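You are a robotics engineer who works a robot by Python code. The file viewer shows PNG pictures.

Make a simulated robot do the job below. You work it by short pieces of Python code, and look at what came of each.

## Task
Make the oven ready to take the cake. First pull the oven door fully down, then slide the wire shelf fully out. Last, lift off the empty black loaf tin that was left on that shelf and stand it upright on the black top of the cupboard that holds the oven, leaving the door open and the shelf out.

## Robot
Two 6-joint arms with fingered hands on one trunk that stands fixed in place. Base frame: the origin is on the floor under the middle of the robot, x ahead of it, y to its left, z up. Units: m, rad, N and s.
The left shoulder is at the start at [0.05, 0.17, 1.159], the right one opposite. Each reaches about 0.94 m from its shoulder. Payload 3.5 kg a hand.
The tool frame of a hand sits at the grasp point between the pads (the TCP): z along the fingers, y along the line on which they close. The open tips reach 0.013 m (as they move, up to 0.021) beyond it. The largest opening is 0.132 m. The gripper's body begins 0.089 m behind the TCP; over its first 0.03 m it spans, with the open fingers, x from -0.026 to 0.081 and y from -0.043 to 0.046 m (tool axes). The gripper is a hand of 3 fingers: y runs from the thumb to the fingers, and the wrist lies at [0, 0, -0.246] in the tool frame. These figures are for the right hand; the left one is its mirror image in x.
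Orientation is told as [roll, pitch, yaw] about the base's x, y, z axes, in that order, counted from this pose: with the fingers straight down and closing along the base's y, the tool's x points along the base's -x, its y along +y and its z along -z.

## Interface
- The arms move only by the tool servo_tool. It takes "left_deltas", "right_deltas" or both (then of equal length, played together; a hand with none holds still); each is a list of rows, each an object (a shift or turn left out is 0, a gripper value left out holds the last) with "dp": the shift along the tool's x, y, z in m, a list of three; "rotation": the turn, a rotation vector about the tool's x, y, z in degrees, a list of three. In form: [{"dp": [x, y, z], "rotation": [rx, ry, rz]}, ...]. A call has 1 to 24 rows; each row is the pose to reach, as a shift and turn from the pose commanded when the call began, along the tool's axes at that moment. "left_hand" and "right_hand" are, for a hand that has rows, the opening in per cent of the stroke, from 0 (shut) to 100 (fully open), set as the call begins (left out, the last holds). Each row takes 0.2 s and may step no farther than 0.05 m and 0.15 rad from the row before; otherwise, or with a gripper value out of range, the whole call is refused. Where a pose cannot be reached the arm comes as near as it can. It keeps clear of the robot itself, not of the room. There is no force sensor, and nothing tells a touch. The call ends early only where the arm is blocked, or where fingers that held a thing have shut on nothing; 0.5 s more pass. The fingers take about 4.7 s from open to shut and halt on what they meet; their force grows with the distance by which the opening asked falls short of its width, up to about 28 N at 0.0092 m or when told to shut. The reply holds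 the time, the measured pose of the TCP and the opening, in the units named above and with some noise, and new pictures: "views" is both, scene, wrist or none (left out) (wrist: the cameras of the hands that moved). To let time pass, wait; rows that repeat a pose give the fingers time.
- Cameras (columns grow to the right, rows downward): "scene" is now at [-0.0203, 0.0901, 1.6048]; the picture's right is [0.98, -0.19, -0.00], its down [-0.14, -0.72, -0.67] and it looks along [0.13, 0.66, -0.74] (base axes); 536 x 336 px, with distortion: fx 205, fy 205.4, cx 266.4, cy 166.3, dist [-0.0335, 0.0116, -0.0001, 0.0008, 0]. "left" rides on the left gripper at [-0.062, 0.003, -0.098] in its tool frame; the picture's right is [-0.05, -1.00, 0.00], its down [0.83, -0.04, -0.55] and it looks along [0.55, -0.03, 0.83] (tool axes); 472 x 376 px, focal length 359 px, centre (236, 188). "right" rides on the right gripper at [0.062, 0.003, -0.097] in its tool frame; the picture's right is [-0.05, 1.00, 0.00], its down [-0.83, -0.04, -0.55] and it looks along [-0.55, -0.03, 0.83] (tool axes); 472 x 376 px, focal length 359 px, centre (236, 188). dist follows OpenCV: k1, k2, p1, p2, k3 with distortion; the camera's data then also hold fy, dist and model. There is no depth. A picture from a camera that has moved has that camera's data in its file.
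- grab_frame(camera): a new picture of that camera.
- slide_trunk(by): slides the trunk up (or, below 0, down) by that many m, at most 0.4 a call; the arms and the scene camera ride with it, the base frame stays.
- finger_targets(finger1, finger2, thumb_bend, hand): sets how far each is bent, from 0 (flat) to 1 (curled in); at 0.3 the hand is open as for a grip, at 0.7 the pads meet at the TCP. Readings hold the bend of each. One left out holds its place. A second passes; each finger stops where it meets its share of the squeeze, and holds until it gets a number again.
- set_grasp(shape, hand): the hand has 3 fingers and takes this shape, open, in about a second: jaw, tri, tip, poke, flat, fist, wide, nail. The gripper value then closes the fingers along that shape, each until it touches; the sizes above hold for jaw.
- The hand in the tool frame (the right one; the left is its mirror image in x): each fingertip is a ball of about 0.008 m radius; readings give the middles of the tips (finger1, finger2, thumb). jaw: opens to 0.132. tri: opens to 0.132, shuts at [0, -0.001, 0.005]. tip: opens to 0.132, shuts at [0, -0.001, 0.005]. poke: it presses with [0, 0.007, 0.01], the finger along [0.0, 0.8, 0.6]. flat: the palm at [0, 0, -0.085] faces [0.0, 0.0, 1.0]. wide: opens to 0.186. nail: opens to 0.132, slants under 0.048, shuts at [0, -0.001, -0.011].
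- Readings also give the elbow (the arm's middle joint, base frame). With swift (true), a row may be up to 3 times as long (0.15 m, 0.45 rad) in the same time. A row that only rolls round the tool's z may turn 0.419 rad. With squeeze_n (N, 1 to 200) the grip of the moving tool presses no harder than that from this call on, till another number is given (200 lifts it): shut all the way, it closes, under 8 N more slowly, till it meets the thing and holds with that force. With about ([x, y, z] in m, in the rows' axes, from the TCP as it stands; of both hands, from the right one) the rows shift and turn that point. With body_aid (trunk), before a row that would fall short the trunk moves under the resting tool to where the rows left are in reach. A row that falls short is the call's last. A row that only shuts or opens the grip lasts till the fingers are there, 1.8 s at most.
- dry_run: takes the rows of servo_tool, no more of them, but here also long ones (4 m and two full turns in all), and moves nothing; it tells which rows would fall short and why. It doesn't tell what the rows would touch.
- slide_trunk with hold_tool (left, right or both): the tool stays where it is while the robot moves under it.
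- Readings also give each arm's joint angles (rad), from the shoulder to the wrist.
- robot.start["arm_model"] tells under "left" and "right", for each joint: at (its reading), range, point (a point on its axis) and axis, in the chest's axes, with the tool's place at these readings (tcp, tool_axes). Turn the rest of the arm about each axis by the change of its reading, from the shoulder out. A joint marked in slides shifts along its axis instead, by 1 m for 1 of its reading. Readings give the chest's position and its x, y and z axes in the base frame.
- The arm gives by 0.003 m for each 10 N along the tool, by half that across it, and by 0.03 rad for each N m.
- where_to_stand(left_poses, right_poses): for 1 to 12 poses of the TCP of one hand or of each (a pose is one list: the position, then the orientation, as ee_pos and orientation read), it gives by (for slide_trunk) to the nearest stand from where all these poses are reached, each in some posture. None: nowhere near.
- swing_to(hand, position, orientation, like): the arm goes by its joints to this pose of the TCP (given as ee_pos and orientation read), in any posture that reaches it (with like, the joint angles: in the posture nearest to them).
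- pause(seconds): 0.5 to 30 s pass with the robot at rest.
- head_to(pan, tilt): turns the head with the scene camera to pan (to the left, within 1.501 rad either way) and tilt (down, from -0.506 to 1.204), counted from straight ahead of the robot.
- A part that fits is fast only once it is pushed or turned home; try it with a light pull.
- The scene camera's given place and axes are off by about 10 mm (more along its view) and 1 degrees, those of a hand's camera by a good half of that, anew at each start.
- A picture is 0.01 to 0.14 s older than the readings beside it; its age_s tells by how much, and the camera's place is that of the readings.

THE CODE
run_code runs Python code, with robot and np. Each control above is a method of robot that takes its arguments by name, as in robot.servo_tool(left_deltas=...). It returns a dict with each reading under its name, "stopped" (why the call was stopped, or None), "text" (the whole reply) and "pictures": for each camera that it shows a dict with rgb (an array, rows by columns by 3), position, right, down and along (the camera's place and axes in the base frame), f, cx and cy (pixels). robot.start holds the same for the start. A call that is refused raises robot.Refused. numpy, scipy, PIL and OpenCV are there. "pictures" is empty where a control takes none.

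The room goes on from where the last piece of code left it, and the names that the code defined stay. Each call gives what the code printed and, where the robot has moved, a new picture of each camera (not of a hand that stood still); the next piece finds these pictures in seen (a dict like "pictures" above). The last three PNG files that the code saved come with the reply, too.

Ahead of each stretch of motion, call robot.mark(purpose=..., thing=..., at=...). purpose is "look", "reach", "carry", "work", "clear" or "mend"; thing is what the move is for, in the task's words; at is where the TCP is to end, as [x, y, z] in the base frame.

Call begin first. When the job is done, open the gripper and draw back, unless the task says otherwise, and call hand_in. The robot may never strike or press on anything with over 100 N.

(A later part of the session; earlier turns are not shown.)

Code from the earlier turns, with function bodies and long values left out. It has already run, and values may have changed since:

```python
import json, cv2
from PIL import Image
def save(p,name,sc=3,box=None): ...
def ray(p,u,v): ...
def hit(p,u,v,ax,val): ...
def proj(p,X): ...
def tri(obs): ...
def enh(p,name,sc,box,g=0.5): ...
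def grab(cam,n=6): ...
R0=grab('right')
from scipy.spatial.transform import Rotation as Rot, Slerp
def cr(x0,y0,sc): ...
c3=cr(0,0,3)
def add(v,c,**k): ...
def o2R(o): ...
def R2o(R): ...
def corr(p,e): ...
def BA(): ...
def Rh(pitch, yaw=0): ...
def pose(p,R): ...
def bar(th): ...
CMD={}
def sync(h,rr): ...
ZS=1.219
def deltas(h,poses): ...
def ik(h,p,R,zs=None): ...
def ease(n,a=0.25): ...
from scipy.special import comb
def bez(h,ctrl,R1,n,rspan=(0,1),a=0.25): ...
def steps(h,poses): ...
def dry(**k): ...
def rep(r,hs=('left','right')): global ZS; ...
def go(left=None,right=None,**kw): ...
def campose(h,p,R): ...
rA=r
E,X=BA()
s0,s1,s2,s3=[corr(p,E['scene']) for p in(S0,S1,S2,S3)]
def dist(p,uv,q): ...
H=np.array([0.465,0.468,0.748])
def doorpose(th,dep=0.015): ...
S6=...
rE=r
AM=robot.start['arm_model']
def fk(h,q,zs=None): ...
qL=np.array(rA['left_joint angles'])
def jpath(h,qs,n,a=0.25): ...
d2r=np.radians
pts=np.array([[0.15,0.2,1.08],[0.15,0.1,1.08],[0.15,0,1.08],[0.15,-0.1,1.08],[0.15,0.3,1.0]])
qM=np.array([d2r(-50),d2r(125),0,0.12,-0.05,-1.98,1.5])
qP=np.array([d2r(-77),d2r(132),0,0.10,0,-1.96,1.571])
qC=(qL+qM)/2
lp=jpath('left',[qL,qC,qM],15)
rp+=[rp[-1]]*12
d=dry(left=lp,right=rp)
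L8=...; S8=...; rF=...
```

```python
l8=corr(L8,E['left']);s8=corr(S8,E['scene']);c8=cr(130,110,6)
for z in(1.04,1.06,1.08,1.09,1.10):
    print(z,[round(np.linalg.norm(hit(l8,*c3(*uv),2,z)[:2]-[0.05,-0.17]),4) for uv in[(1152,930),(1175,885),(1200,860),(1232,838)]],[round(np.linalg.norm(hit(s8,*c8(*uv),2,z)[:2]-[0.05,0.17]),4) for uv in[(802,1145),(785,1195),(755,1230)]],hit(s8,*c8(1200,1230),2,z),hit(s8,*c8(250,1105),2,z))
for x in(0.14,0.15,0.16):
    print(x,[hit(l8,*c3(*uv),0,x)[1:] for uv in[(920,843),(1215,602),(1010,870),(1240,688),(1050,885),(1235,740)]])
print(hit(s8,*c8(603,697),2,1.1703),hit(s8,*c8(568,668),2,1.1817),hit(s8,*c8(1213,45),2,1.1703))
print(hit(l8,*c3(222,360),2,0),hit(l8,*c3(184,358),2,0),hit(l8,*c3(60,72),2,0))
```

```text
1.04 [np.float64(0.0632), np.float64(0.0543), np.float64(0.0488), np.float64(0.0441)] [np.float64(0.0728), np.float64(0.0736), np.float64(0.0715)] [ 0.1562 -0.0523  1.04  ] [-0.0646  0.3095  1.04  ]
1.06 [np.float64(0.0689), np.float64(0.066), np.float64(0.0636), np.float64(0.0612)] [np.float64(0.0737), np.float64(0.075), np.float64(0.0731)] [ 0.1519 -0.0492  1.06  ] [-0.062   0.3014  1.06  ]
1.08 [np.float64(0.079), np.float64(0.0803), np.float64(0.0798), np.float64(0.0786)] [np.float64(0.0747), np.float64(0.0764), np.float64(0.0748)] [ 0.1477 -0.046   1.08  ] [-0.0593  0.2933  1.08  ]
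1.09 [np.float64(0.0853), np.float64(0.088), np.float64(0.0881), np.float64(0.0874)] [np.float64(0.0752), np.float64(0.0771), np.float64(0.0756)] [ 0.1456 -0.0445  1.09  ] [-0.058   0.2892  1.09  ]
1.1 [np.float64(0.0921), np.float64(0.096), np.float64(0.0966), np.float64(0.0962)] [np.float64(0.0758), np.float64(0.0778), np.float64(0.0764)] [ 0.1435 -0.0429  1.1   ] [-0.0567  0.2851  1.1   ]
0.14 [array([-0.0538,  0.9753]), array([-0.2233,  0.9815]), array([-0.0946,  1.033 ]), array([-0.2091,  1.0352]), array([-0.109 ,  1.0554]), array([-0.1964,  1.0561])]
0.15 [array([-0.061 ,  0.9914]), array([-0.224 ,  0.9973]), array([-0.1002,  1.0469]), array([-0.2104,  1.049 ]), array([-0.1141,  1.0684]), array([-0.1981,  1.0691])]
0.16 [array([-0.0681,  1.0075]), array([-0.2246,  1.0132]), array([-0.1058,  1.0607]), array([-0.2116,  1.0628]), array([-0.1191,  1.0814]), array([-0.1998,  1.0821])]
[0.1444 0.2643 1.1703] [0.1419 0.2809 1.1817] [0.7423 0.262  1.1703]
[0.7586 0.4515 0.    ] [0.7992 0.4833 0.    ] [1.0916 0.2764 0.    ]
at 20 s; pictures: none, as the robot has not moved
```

```python
def circ(c,ax,r,n=60):
    ax=ax/np.linalg.norm(ax); u=np.cross(ax,[0,0,1.]) if abs(ax[2])<0.9 else np.array([1.,0,0]); u/=np.linalg.norm(u); v=np.cross(ax,u)
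    t=np.linspace(0,2*np.pi,n); return c+r*(np.outer(np.cos(t),u)+np.outer(np.sin(t),v))
def over(p,name,sc,box,curves,g=0.7):
    a=(255*(np.asarray(p['rgb'])/255.)**g).astype(np.uint8); im=Image.fromarray(a)
    box=box or (0,0,im.width,im.height); im=im.crop(box); im=np.array(im.resize((im.width*sc,im.height*sc),Image.LANCZOS))
    cols=[(255,0,0),(0,200,0),(0,0,255),(255,0,255),(255,160,0),(0,220,220)]
    for i,c in enumerate(curves):
        uv=(proj(p,np.array(c))+0.5-box[:2])*sc
        cv2.polylines(im,[np.round(uv).astype(np.int32)],False,cols[i%6],1,cv2.LINE_AA)
    Image.fromarray(im).save(name)
def drum(yaw,zs,wd=0.068,rd=0.055,w=0.09,rc=0.042):
    ax=np.array([-np.sin(yaw),np.cos(yaw),0]); c=np.array([0.05,0.17,zs])
    return [circ(c+wd*ax,ax,rd),circ(c-wd*ax,ax,rd),circ(c+w*ax,ax,rc),circ(c-w*ax,ax,rc)]
over(s8,'a.png',9,(175,215,285,336),drum(-0.876,1.219),1.0)
over(corr(S6,E['scene']),'b.png',9,(175,215,285,336),drum(-0.059,1.219),1.0)
over(s0,'c.png',9,(240,215,350,336),drum(0,1.159),1.0)
```

```text
at 20 s; pictures: a.png, b.png, c.png
```

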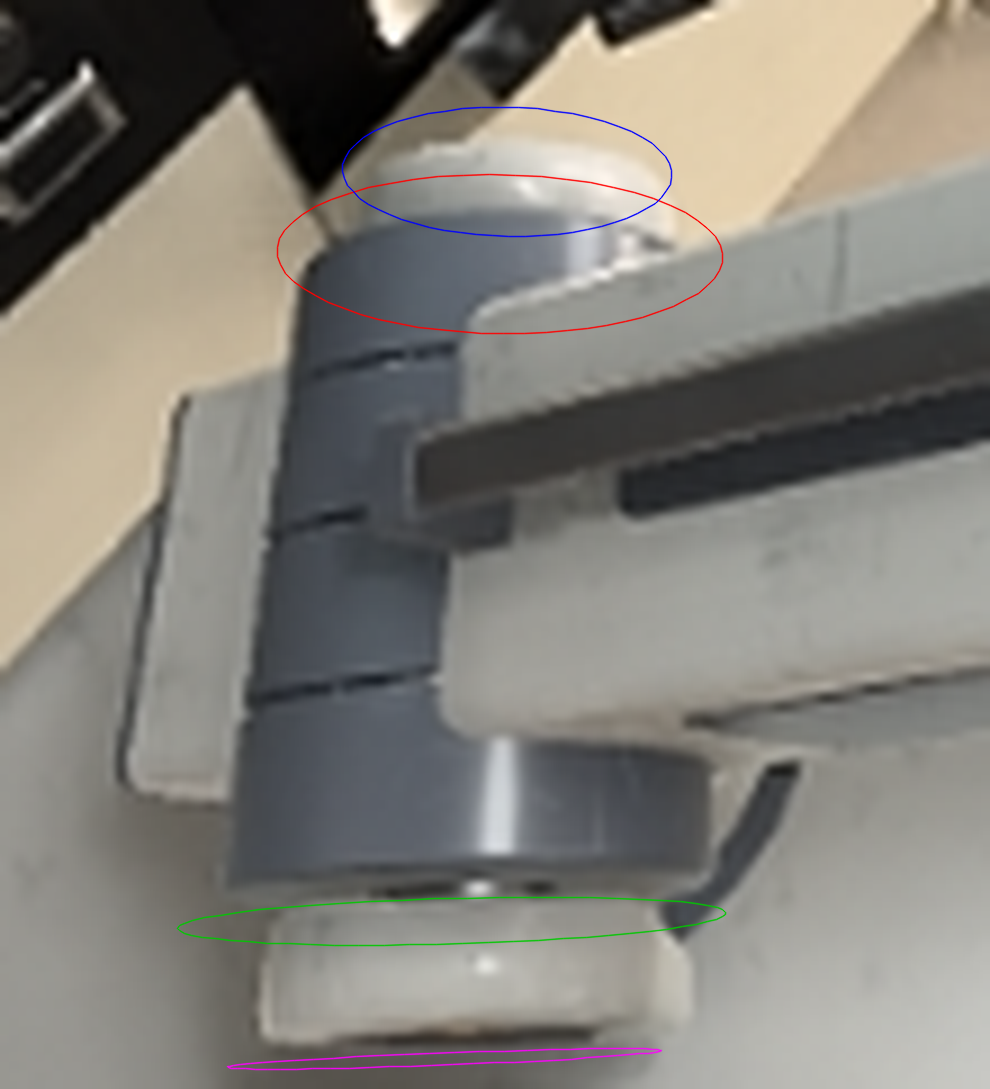

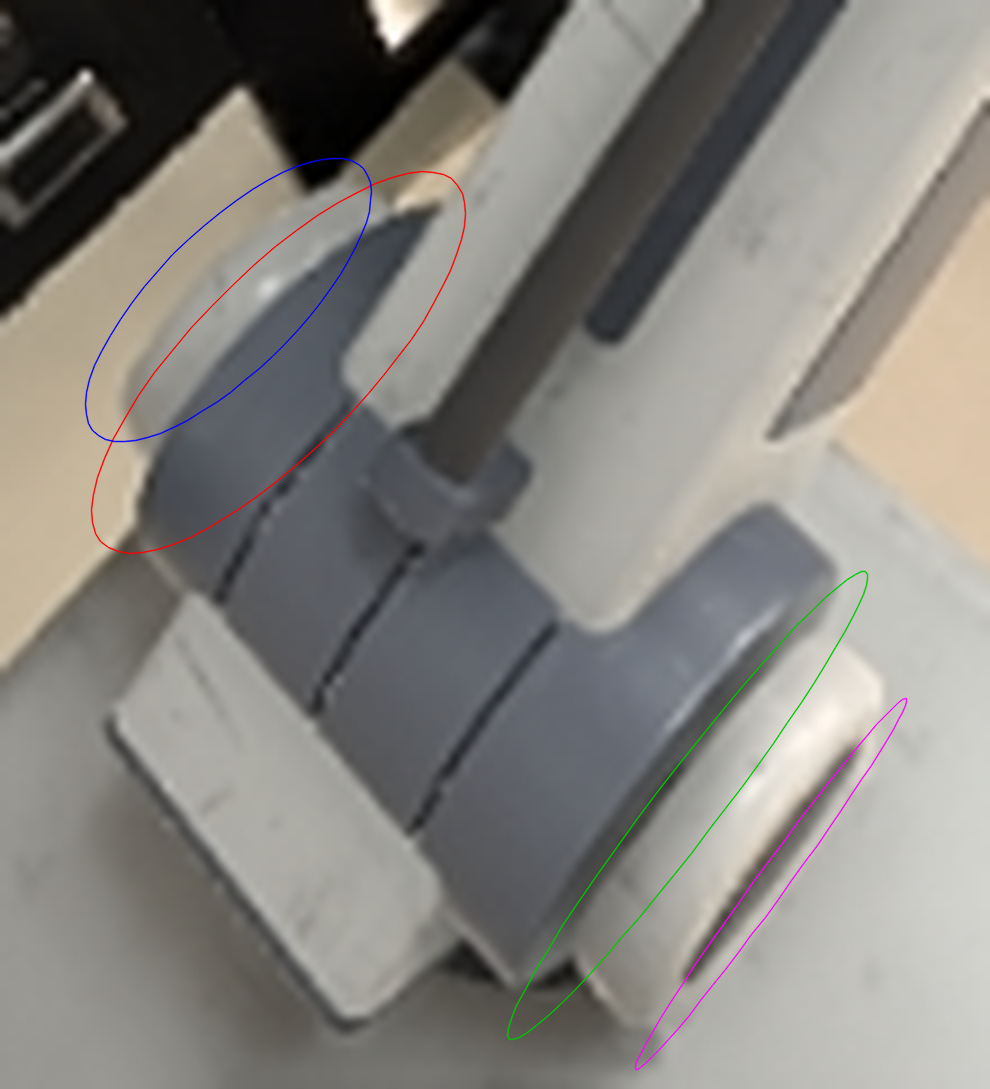

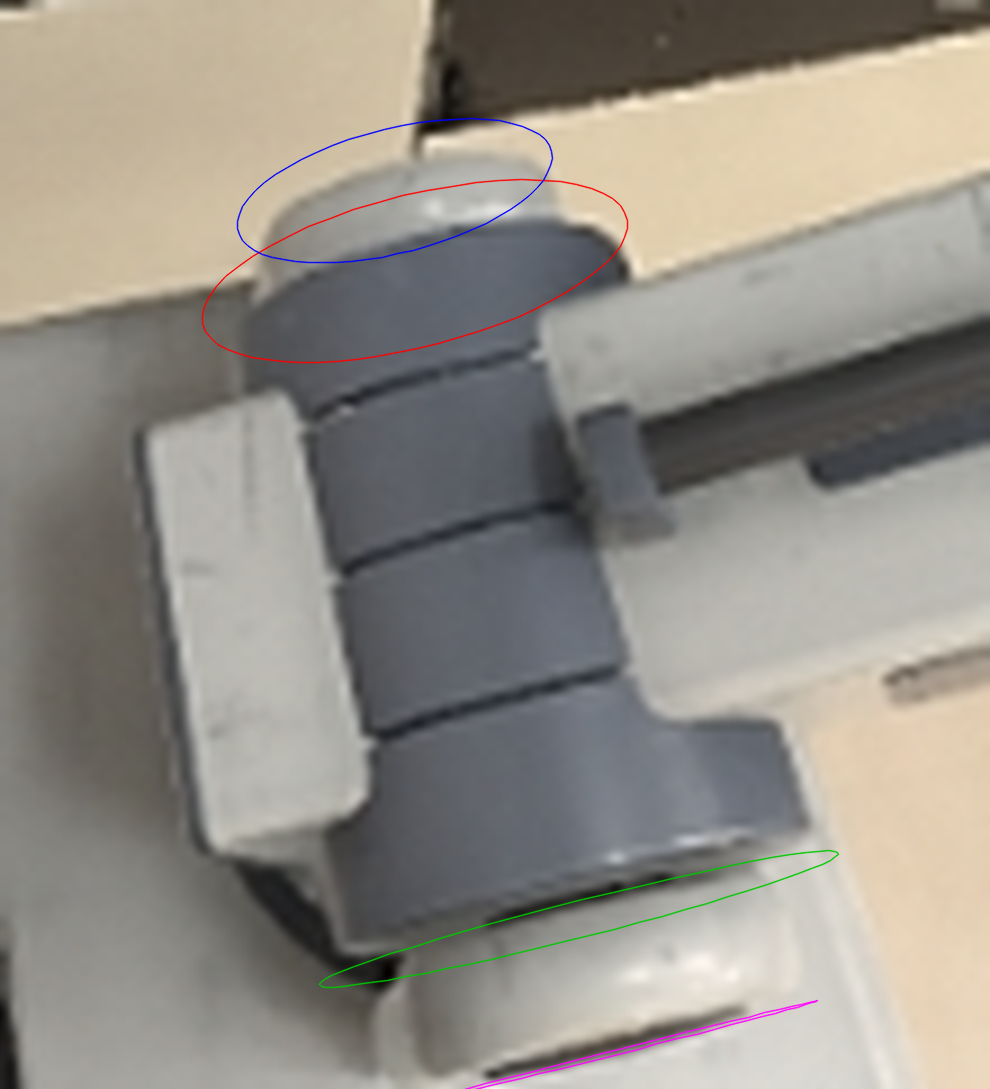

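```python
qM2=np.array(rF['left_joint angles'])
qP=np.array([d2r(-90),d2r(125),0,0.19,0,-1.96,1.571])
lp=jpath('left',[qM2,qP],11)
d=dry(left=lp)
print(fk('left',qP)[0])
enh(S8,'a.png',3,None,0.8)
print(hit(s1,*c3(1532,712),2,0),hit(corr(R0,E['right']),58,185,2,0),hit(corr(R0,E['right']),0,38,2,0))
```

```text
left steps (np.float64(0.0477), 0.0801) ik [  0.609 -90.034  34.88  112.179]
every row is in reach
left fingertips at the last pose, as now bent (base frame): [[0.126, -0.399, 1.324], [0.126, -0.376, 1.319], [-0.023, -0.388, 1.322]]
[ 0.05   -0.3837  1.3269]
[ 1.7305 -1.1527  0.    ] [ 1.3562 -0.878   0.    ] [ 0.8193 -0.8786  0.    ]
at 20 s; pictures: scene, a.png
```

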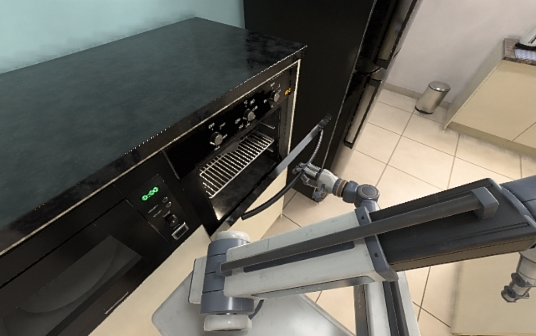

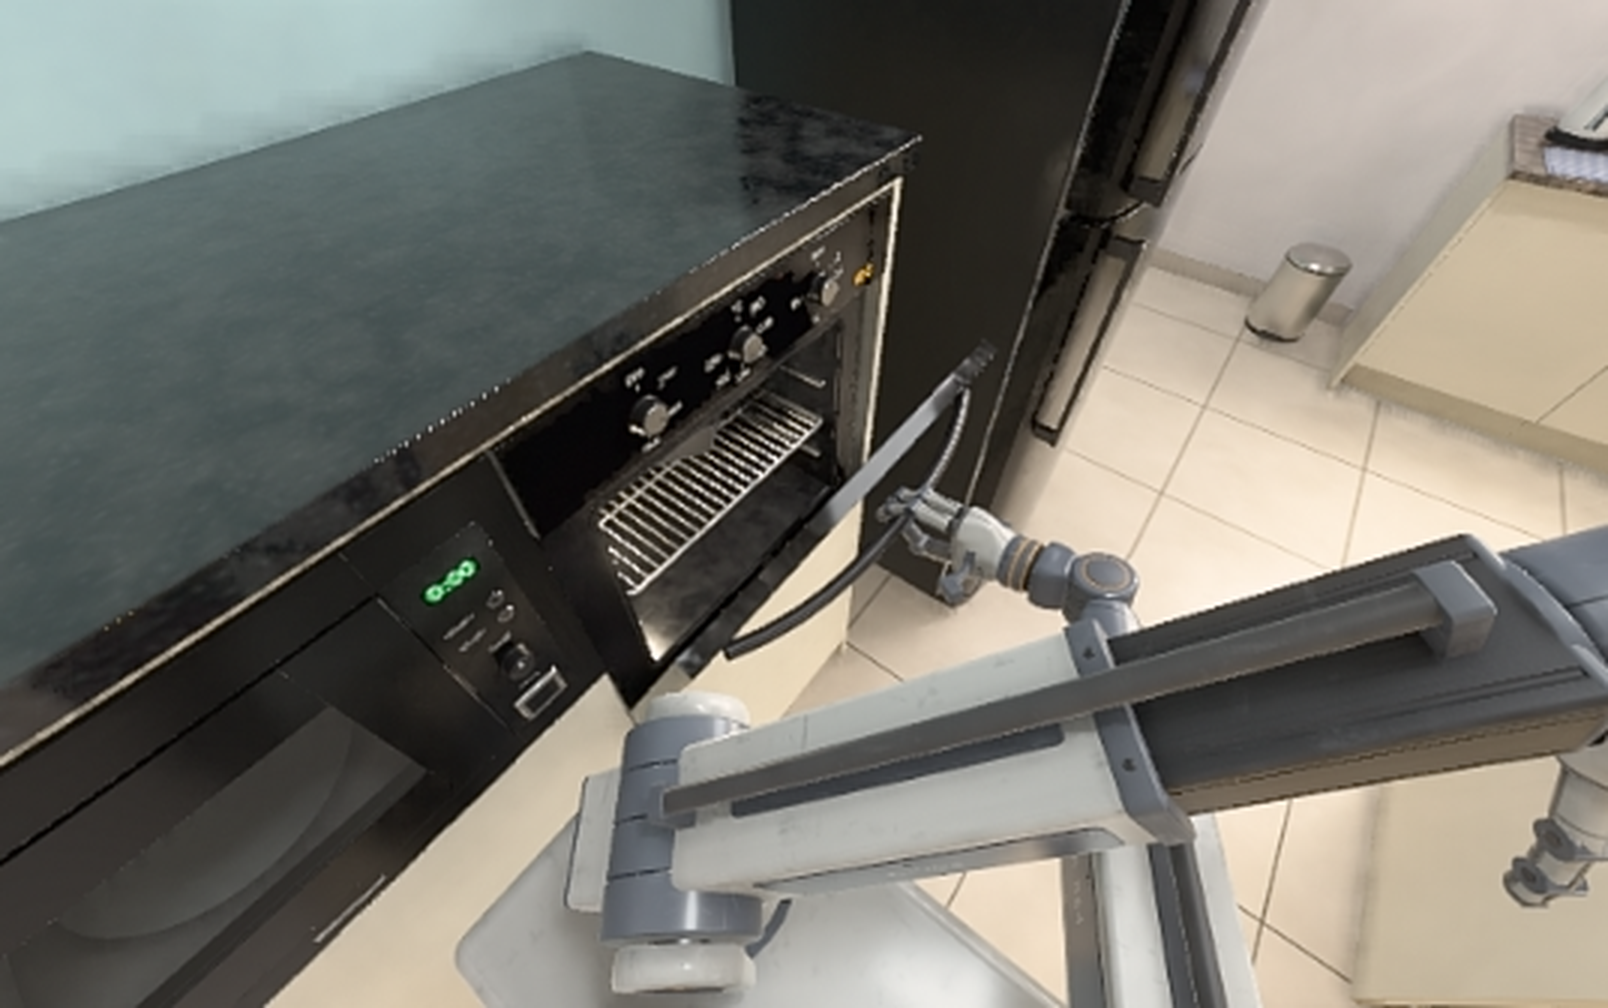

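```python
robot.mark(purpose="mend",thing="oven door",at=[float(x) for x in lp[-1][0]])
r=go(left=lp); rG=r
if r['stopped'] is None:
    S9=grab('scene');L9=grab('left')
    r=robot.slide_trunk(by=-0.365,hold_tool='right'); 
    CMD['left']=(CMD['left'][0]+[0,0,r['chest position'][2]-rG['chest position'][2]],CMD['left'][1]); rep(r); rH=r
    S10=grab('scene');L10=grab('left');R10=grab('right')
    enh(S9,'a.png',3,None,0.7);enh(S10,'b.png',3,None,0.6)
```

```text
t 23.1 stopped None chest [0.0004, -0.0004, 1.2176]
left [0.0511, -0.3868, 1.3261] [  0.2 -12.5 -89.8] err mm [ 1.1 -3.1 -0.8] deg [ 0.21 -0.09  0.25] open 0.1322 [0.3, 0.3, 0.3] [[-0.0116, 0.0734, 0.006], [0.0117, 0.0735, 0.0056], [-0.0002, -0.0752, 0.004]] [-1.573, 2.178, 0.0, 0.194, -0.007, -1.96, 1.576]
["left joints allow a turn about the tool's z of: [4.538, -1.396]"]
t 29.3 stopped None chest [0.0012, 0.0008, 0.8516]
left [0.0519, -0.3872, 0.9623] [  0.1 -12.6 -89.6] err mm [ 1.9 -3.5  1.4] deg [0.1  0.02 0.39] open 0.1322 [0.3, 0.3, 0.3] [[-0.0116, 0.0734, 0.006], [0.0117, 0.0735, 0.0056], [-0.0002, -0.0752, 0.004]] [-1.571, 2.18, 0.0, 0.194, -0.005, -1.96, 1.576]
right [0.4644, 0.2517, 1.1014] [78.4  0.1  0.2] err mm [-0.6  0.4 -2.3] deg [0.27 0.06 0.23] open 0.0 [0.71, 0.71, 0.75] [[0.0111, 0.0054, 0.005], [-0.0125, 0.0043, 0.0044], [-0.0005, 0.0037, -0.0014]] [-0.41, 2.155, 0.0, 0.122, 1.173, -1.356, -0.899]
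at 29 s; pictures: scene, left, a.png, b.png
```

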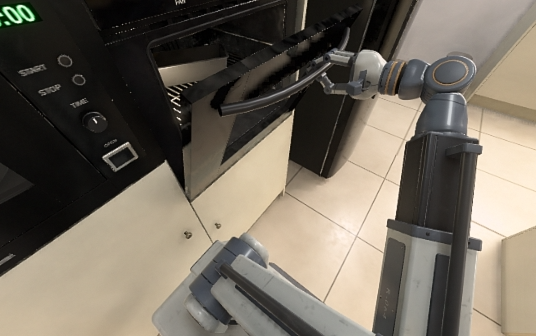

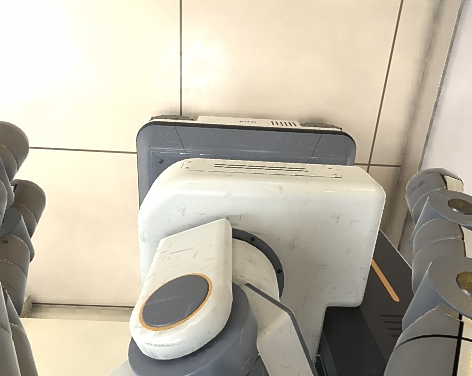

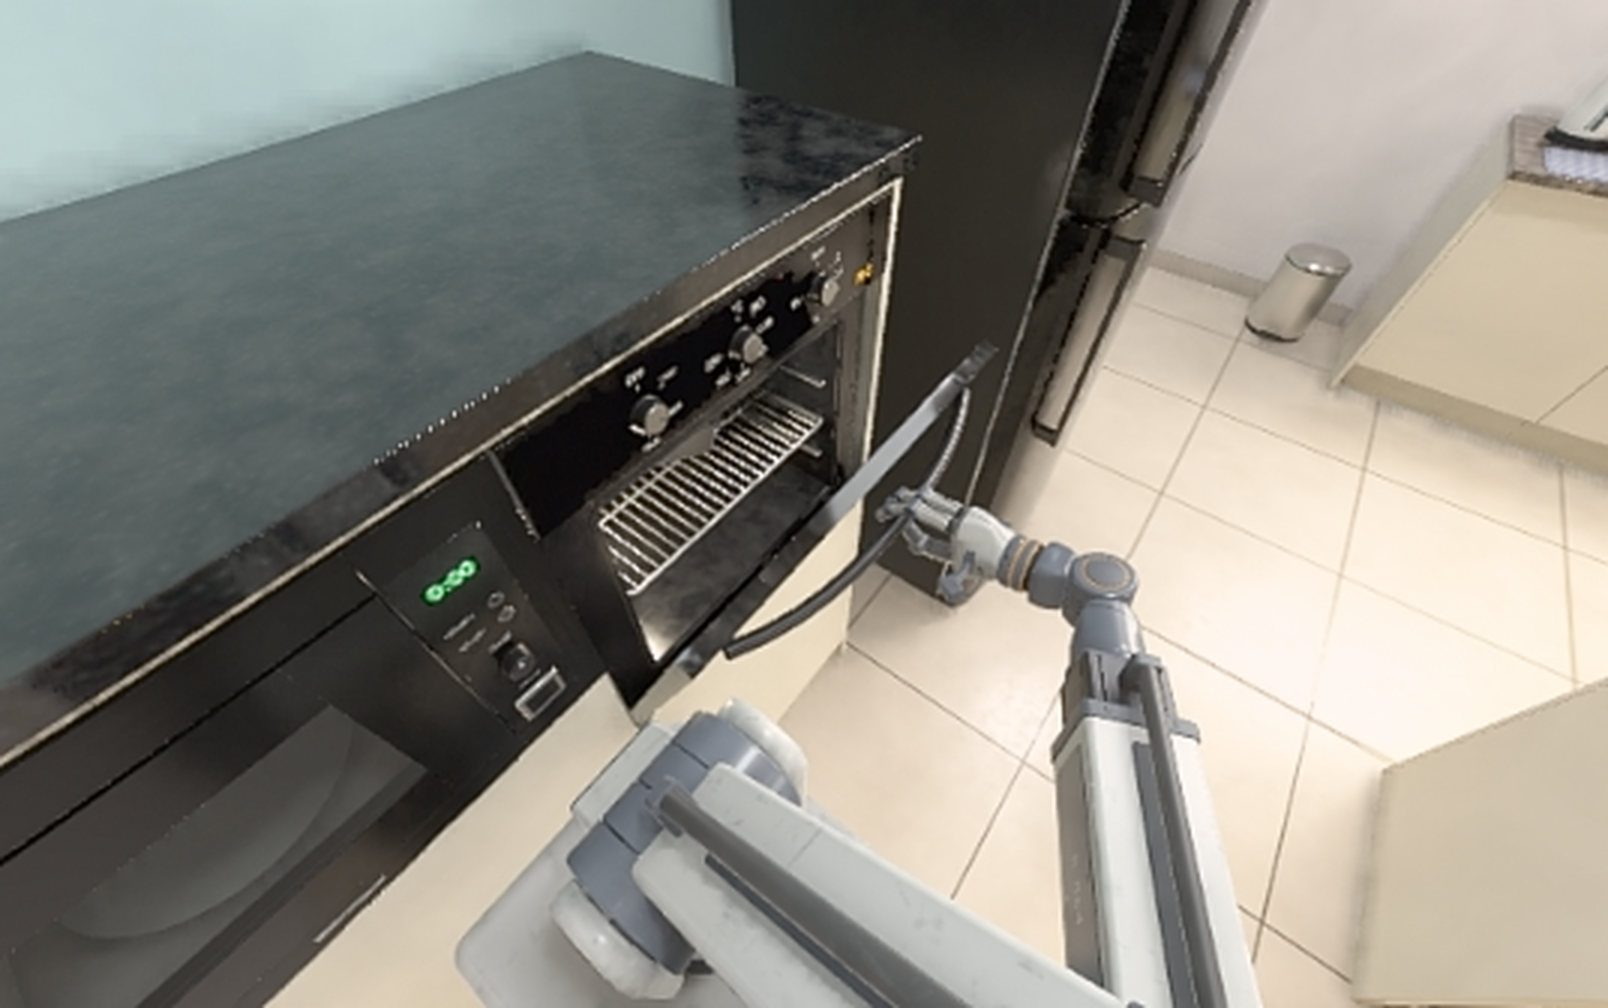

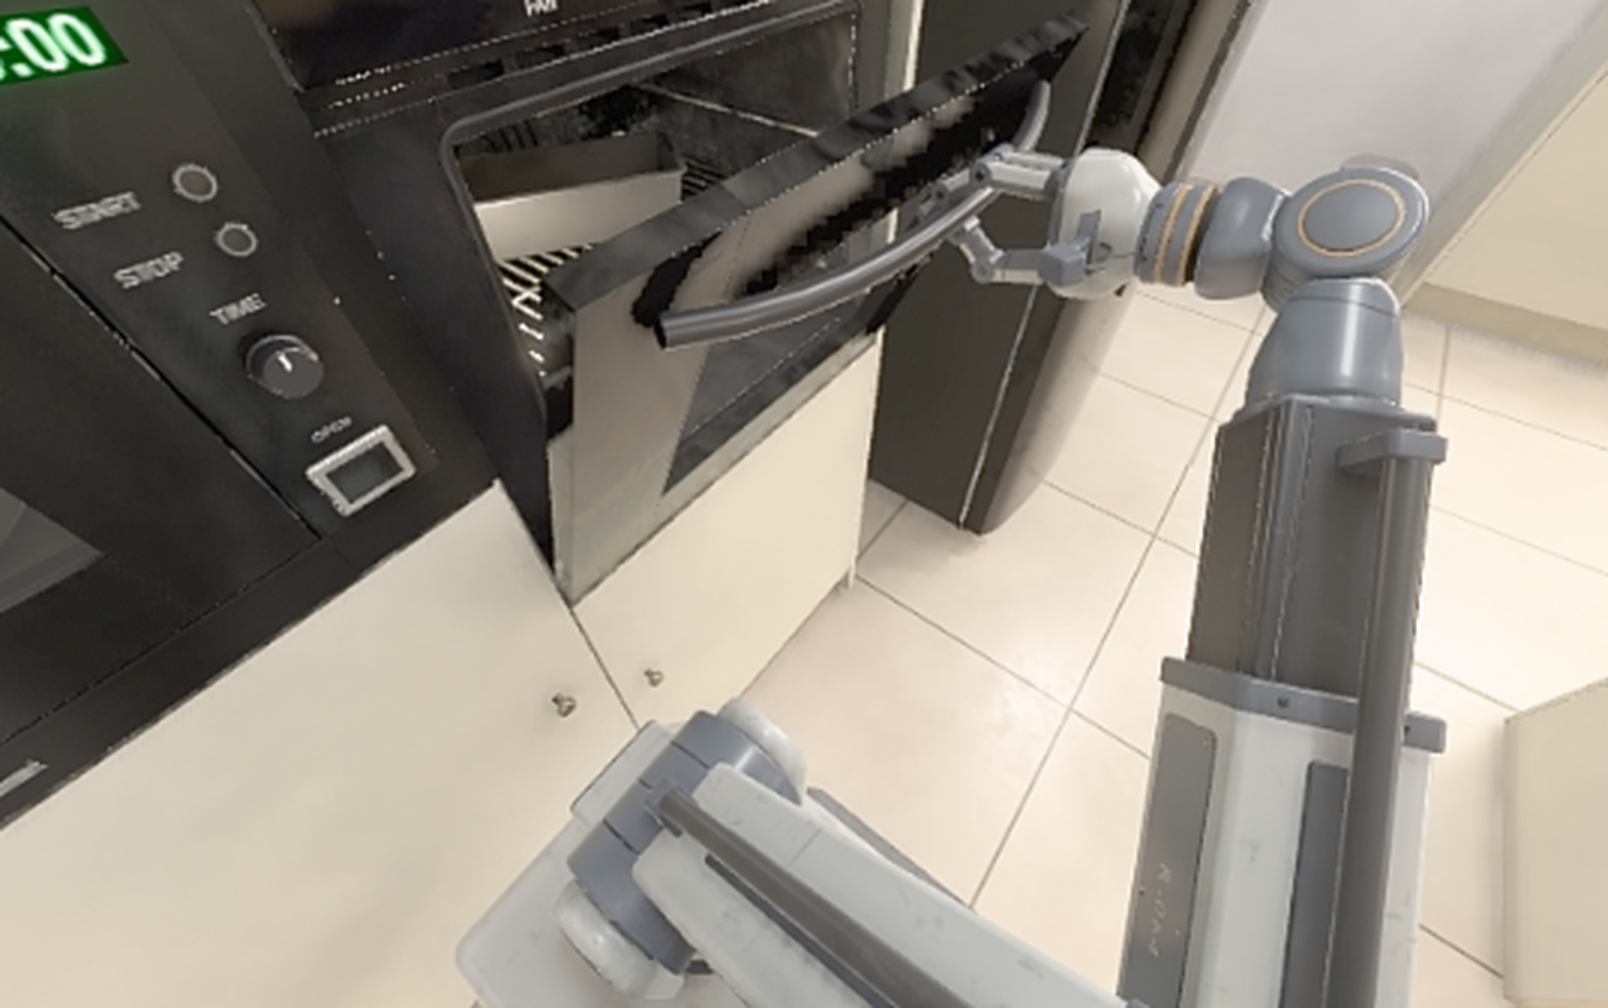

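```python
def doorpose(th,dep=0.015):
    yw=np.interp(th,[24,50,72,92],[0,5,5,2])
    R=Rh(25-50*th/90)@Rot.from_euler('y',yw,degrees=True).as_matrix(); return bar(th)+dep*R[:,2],R
print([ik('right',*doorpose(t)) for t in range(30,91,10)])
d=robot.dry_run(right_deltas=[{'dp':[0,0,0]}]);print(d['text'],CMD['right'][0]+np.array(rH['right_fingertips'])@CMD['right'][1].T)
d=dry(right=[doorpose(t) for t in np.linspace(27,90,20)])
rp=[doorpose(23.7+(56-23.7)*s) for s in ease(11,0.3)]
if 'every row is in reach' in d['text']:
    robot.mark(purpose="work",thing="oven door",at=[float(x) for x in doorpose(90)[0]])
    r=go(right=rp); rI=r
    S11=grab('scene');R11=grab('right')
    def doorline(th,Hh=None):
        Hh=H if Hh is None else Hh; Q=Rot.from_euler('x',th,degrees=True)
        f=lambda P:Hh+Q.apply(np.array(P)-Hh)
        return [f([[0.144,y,0.74],[0.144,y,1.2166],[0.7415,y,1.2166],[0.7415,y,0.74]]) for y in(0.451,0.473)]
    over(corr(S11,E['scene']),'a.png',5,(140,0,460,300),doorline(56),0.6)
```

```text
[array([ 0.513, 18.462, 30.447, 79.62 ]), array([ 0.474, 11.223, 23.11 , 83.62 ]), array([ 0.449,  5.48 , 13.299, 88.903]), array([ 0.436,  1.505,  1.864, 93.24 ]), array([  0.442,  -0.609, -10.327,  97.974]), array([  0.465,  -0.825, -22.107, 101.476]), array([  0.503,   0.987, -32.453, 104.317])]
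every row is in reach
right fingertips at the last pose, as now bent (base frame): [[0.453, 0.257, 1.104], [0.477, 0.257, 1.103], [0.465, 0.251, 1.105]] [[0.4539 0.2573 1.1079]
 [0.4775 0.2565 1.107 ]
 [0.4655 0.2507 1.1076]]
right steps (np.float64(0.0244), 0.034) ik [  0.503   0.987 -32.453 104.317]
every row is in reach
right fingertips at the last pose, as now bent (base frame): [[0.453, 0.065, 0.688], [0.477, 0.067, 0.688], [0.465, 0.061, 0.685]]
t 31.9 stopped None chest [0.001, 0.001, 0.8517]
right [0.4623, 0.0988, 0.9273] [96.6 -0.5  5.2] err mm [-1.4  3.2 -1.9] deg [0.51 0.06 0.19] open 0.0 [0.71, 0.72, 0.74] [[0.0111, 0.0054, 0.005], [-0.0125, 0.0043, 0.0044], [-0.0001, 0.0051, -0.0014]] [-0.056, 1.679, 0.0, 0.017, 1.689, -1.592, -1.47]
["right joints allow a turn about the tool's z of: [4.363, -1.396]"]
at 32 s; pictures: scene, right, a.png
```

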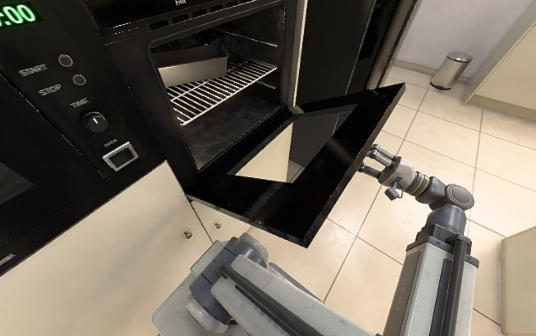

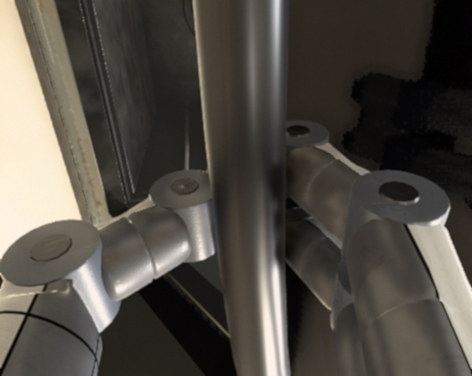

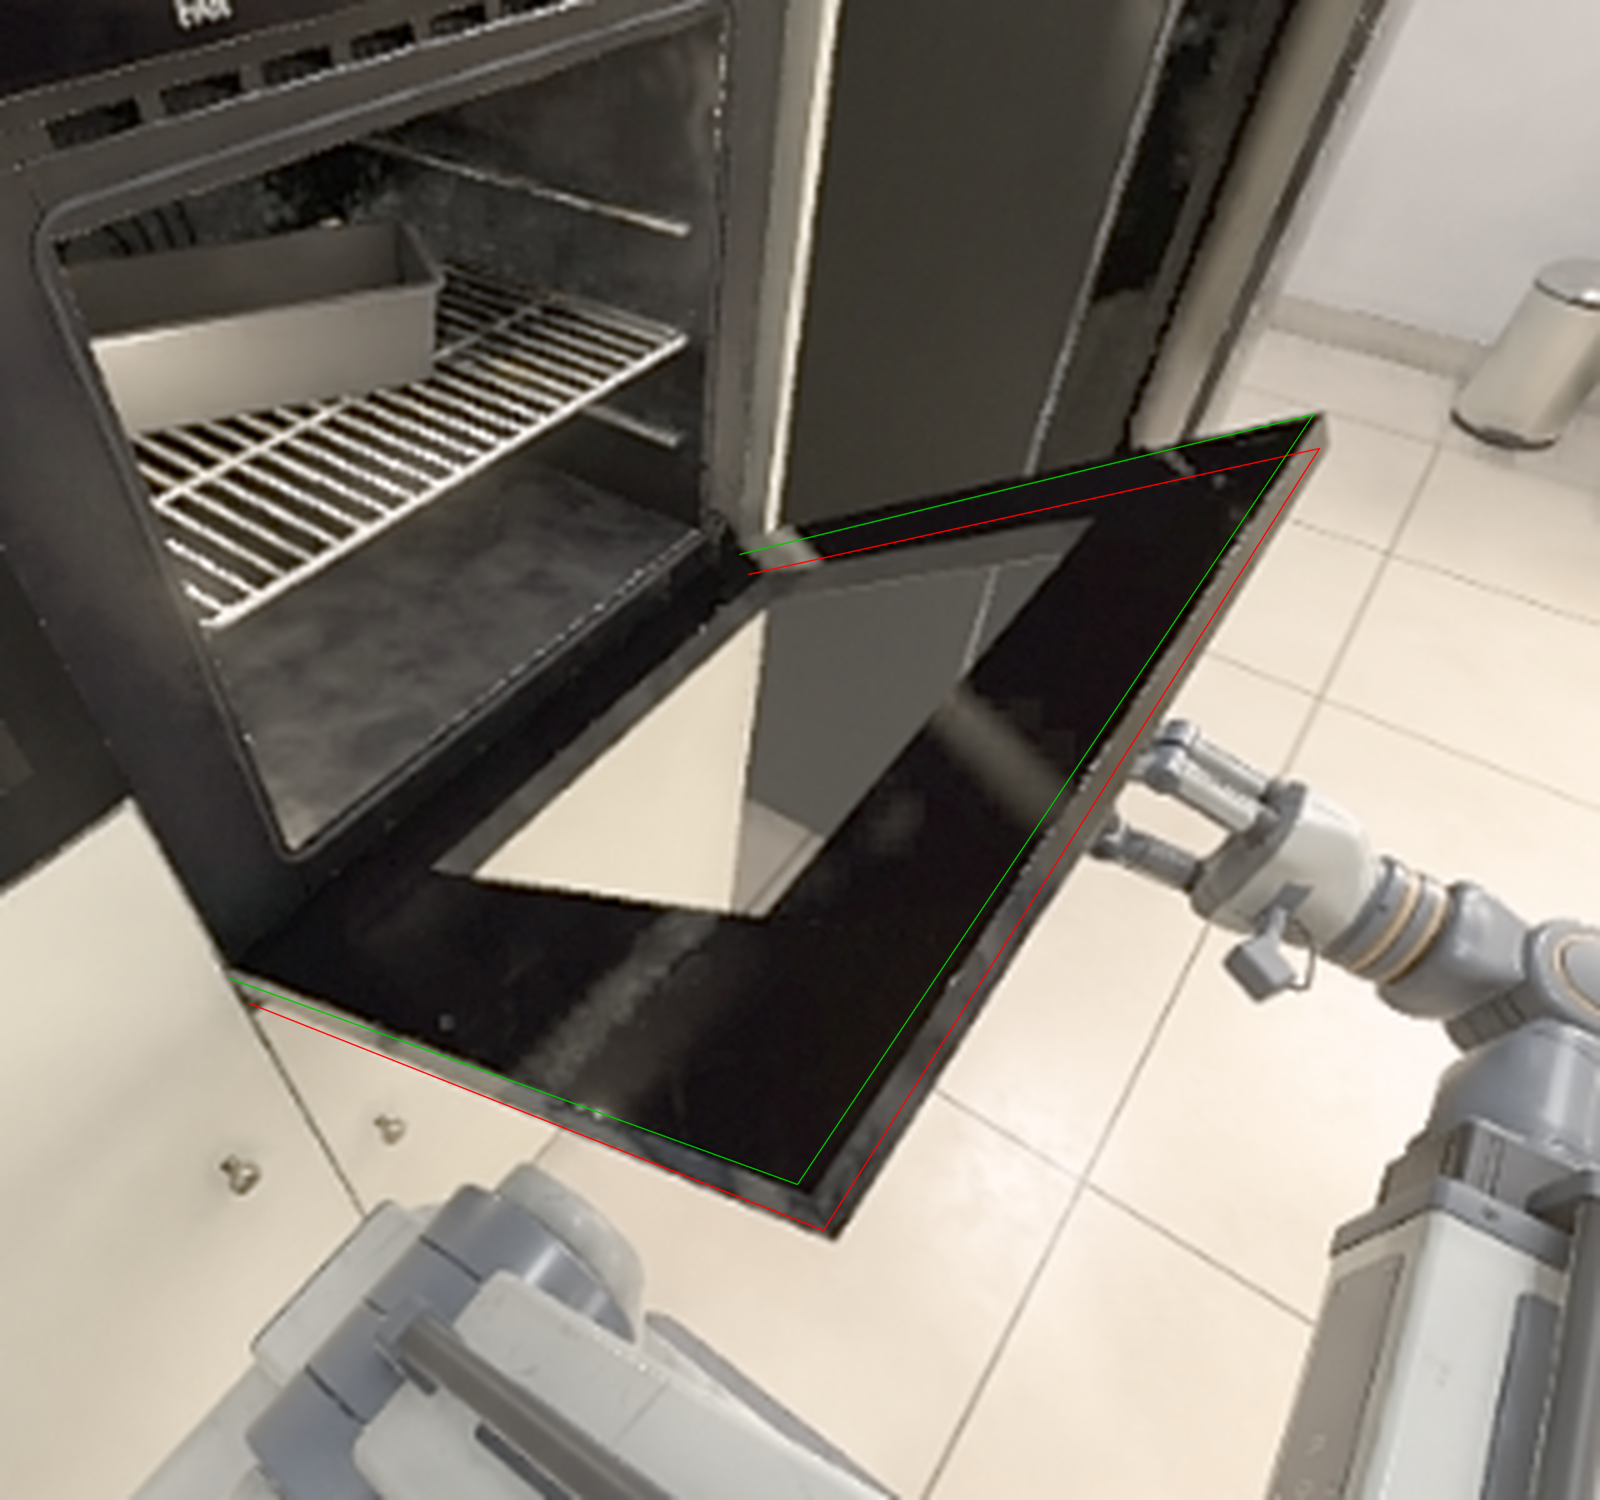

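```python
s11=corr(S11,E['scene']);c11=cr(140,0,5)
print([hit(s11,*c11(*uv),0,0.144) for uv in[(836,1240),(808,1195),(230,968),(250,1005)]],[hit(s11,*c11(*uv),0,0.7415) for uv in[(1327,448),(1321,410)]],doorline(56))
th=56
for k in range(3):
    r=go(right=[doorpose(th+1.3),doorpose(th+2.6)]); th+=2.6
    if r['stopped'] or np.linalg.norm(np.array(r['right_ee_pos'])-CMD['right'][0])>0.007 or r['right_fingertips'][0][1]>0.009: break
rJ=r;print(th)
S12=grab('scene')
over(corr(S12,E['scene']),'a.png',5,(140,0,460,300),doorline(th),0.6)
```

```text
[array([0.144 , 0.0654, 0.9956]), array([0.144 , 0.078 , 1.0124]), array([0.144 , 0.4658, 0.7709]), array([0.144 , 0.4662, 0.7257])] [array([0.7415, 0.0662, 0.9972]), array([0.7415, 0.0794, 1.0174])] [array([[0.144 , 0.4651, 0.7294],
       [0.144 , 0.07  , 0.9959],
       [0.7415, 0.07  , 0.9959],
       [0.7415, 0.4651, 0.7294]]), array([[0.144 , 0.4774, 0.7477],
       [0.144 , 0.0823, 1.0142],
       [0.7415, 0.0823, 1.0142],
       [0.7415, 0.4774, 0.7477]])]
t 32.7 stopped None chest [0.001, 0.0009, 0.8517]
right [0.4629, 0.0914, 0.9099] [97.9 -0.7  5. ] err mm [-0.8  3.6 -1.9] deg [ 0.4  -0.05  0.09] open 0.0 [0.71, 0.72, 0.75] [[0.0111, 0.0054, 0.005], [-0.0125, 0.0043, 0.0044], [-0.0002, 0.005, -0.0019]] [-0.042, 1.627, 0.0, 0.016, 1.712, -1.611, -1.522]
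["right joints allow a turn about the tool's z of: [4.538, -1.396]"]
t 33.4 stopped None chest [0.0011, 0.0011, 0.8517]
right [0.4634, 0.0845, 0.8925] [99.4 -0.7  5.1] err mm [-0.3  3.7 -1.6] deg [0.43 0.13 0.17] open 0.0 [0.71, 0.72, 0.74] [[0.0111, 0.0054, 0.005], [-0.0125, 0.0043, 0.0044], [-0.0002, 0.005, -0.0019]] [-0.03, 1.573, 0.0, 0.016, 1.737, -1.634, -1.571]
["right joints allow a turn about the tool's z of: [4.538, -1.396]"]
t 34.2 stopped None chest [0.001, 0.0009, 0.8517]
right [0.4633, 0.0786, 0.8744] [100.8  -0.8   4.8] err mm [-0.4  4.  -1.7] deg [ 0.42  0.14 -0.1 ] open 0.0 [0.71, 0.72, 0.74] [[0.0111, 0.0054, 0.005], [-0.0125, 0.0043, 0.0044], [-0.0002, 0.005, -0.0019]] [-0.019, 1.518, 0.0, 0.014, 1.758, -1.649, -1.625]
["right joints allow a turn about the tool's z of: [4.538, -1.222]"]
63.800000000000004
at 34 s; pictures: scene, right, a.png
```

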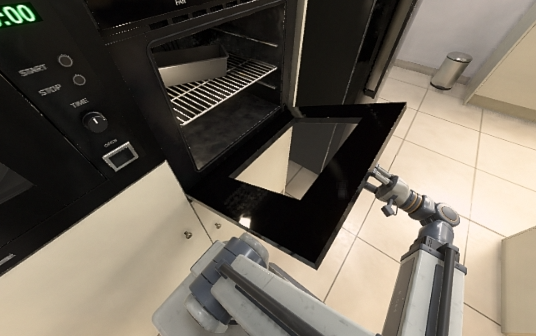

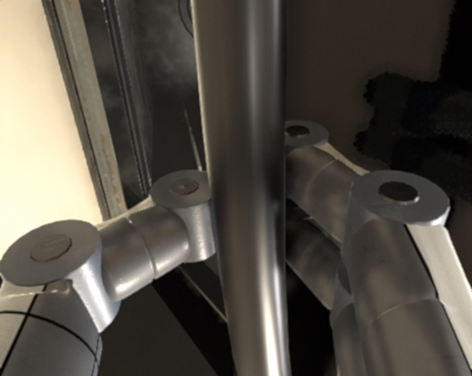

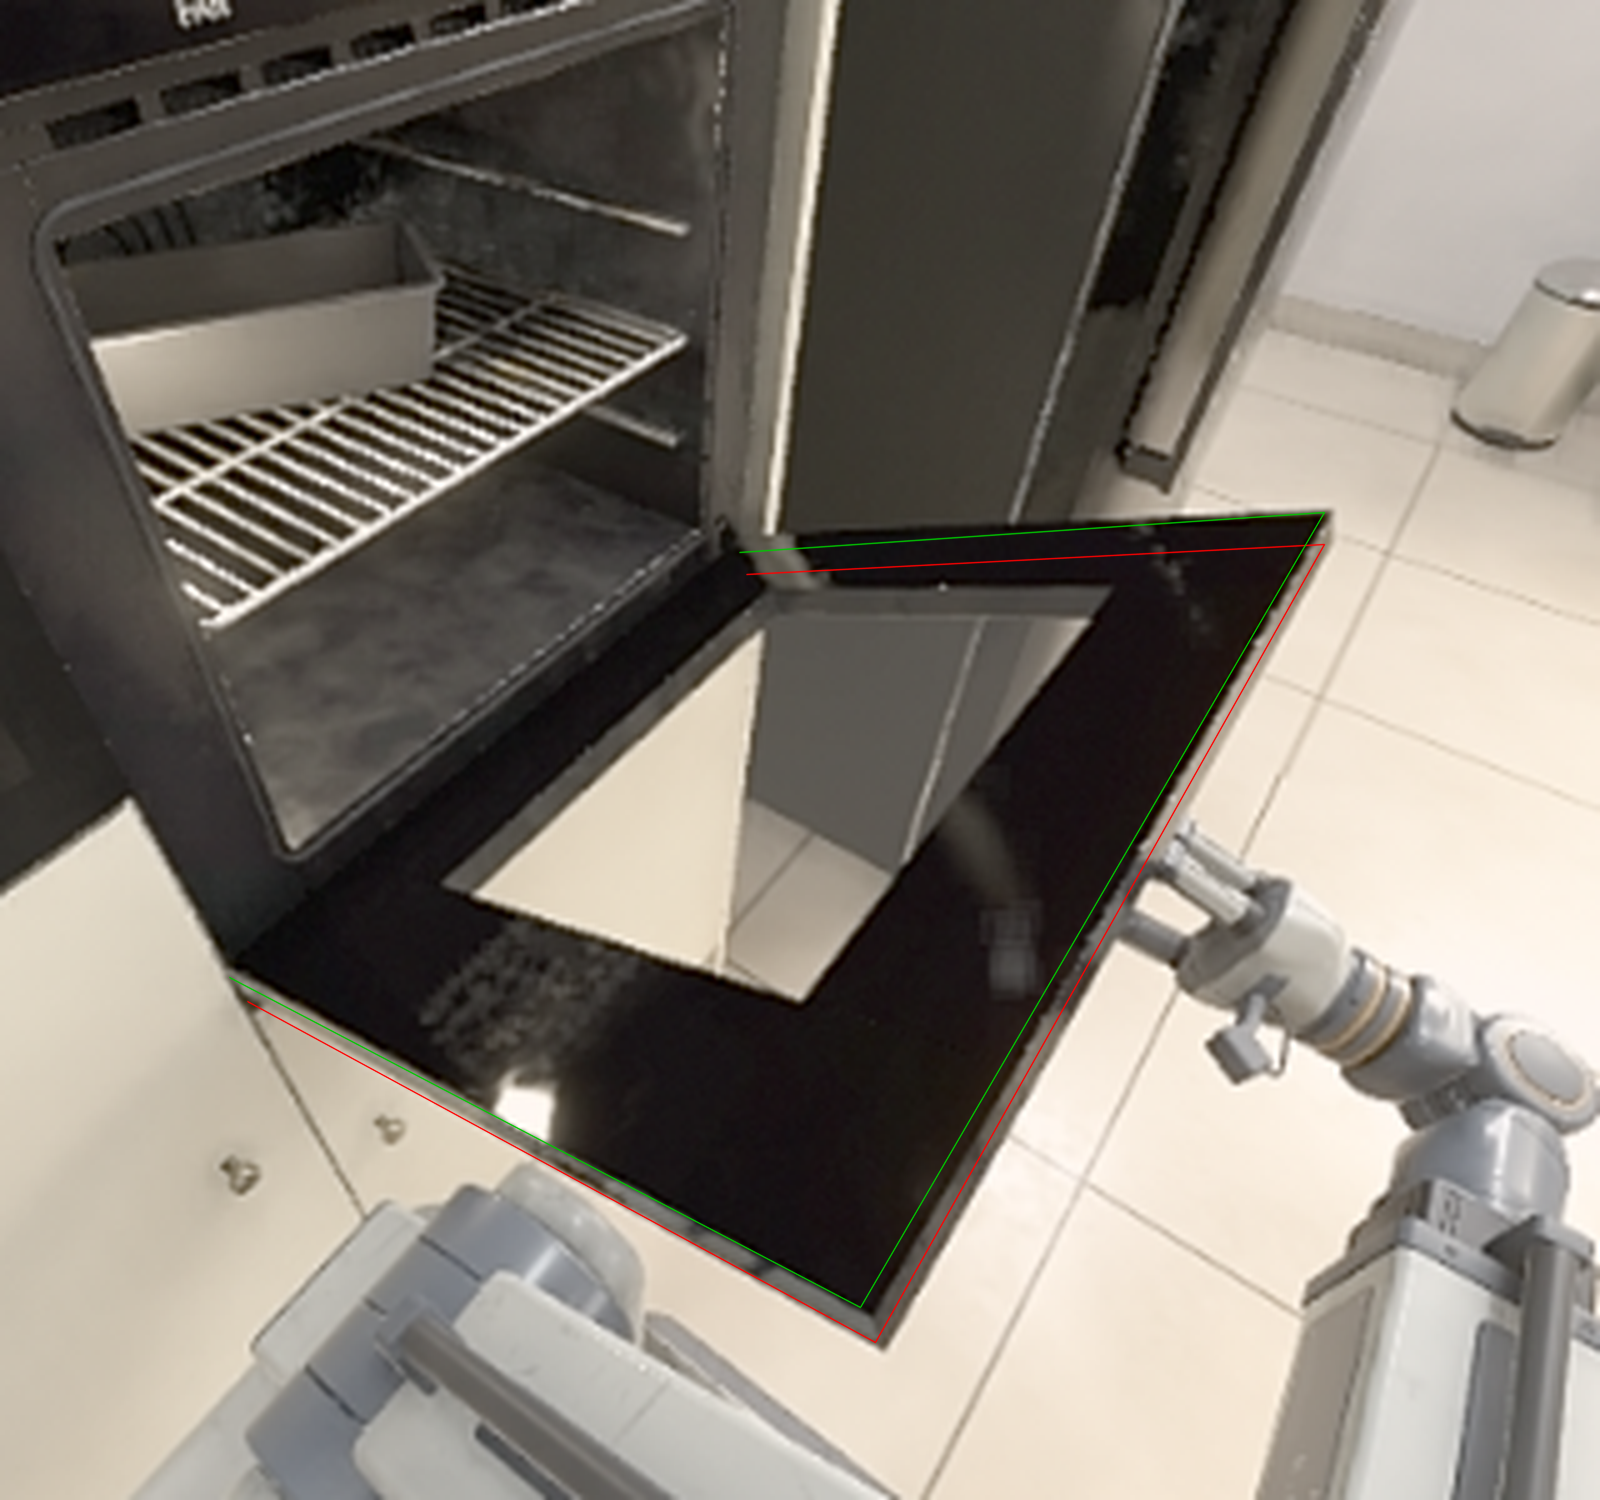

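```python
def dp2(th):
    p,R=doorpose(th); return p+np.array([0,np.interp(th,[63.8,90],[0,0.003]),0]),R
r=go(right=[dp2(63.8+(85-63.8)*s) for s in ease(10,0.3)]); th=85
def lag(r): return r['right_ee_pos'][2]-CMD['right'][0][2]
while not r['stopped'] and lag(r)<0.003 and r['right_fingertips'][0][1]<0.009 and th<91:
    th+=2.2; r=go(right=[dp2(th-1.0),dp2(th)])
rK=r;print(th)
S13=grab('scene');R13=grab('right')
over(corr(S13,E['scene']),'a.png',4,(140,0,460,336),doorline(90),0.6)
```

```text
t 36.6 stopped None chest [0.0008, 0.001, 0.8517]
right [0.4631, 0.0647, 0.7223] [112.7  -1.    2.9] err mm [-1.1  6.2 -0.7] deg [0.5  0.15 0.11] open 0.0 [0.71, 0.72, 0.74] [[0.0121, 0.0041, 0.0051], [-0.0125, 0.0043, 0.0044], [-0.0002, 0.005, -0.0019]] [-0.019, 1.087, 0.0, 0.063, 1.908, -1.785, -2.032]
["right joints allow a turn about the tool's z of: [4.887, -0.873]"]
t 37.5 stopped None chest [0.0005, 0.0002, 0.8515]
right [0.4624, 0.0653, 0.7144] [113.7  -1.5   2.6] err mm [-1.9  5.2  7.5] deg [ 0.27 -0.4   0.15] open 0.0 [0.71, 0.71, 0.72] [[0.0125, 0.0073, 0.0051], [-0.0126, 0.006, 0.005], [-0.0001, 0.0071, -0.0024]] [-0.024, 1.065, 0.0, 0.068, 1.922, -1.792, -2.058]
["right joints allow a turn about the tool's z of: [5.061, -0.873]"]
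87.2
at 37 s; pictures: scene, right, a.png
```

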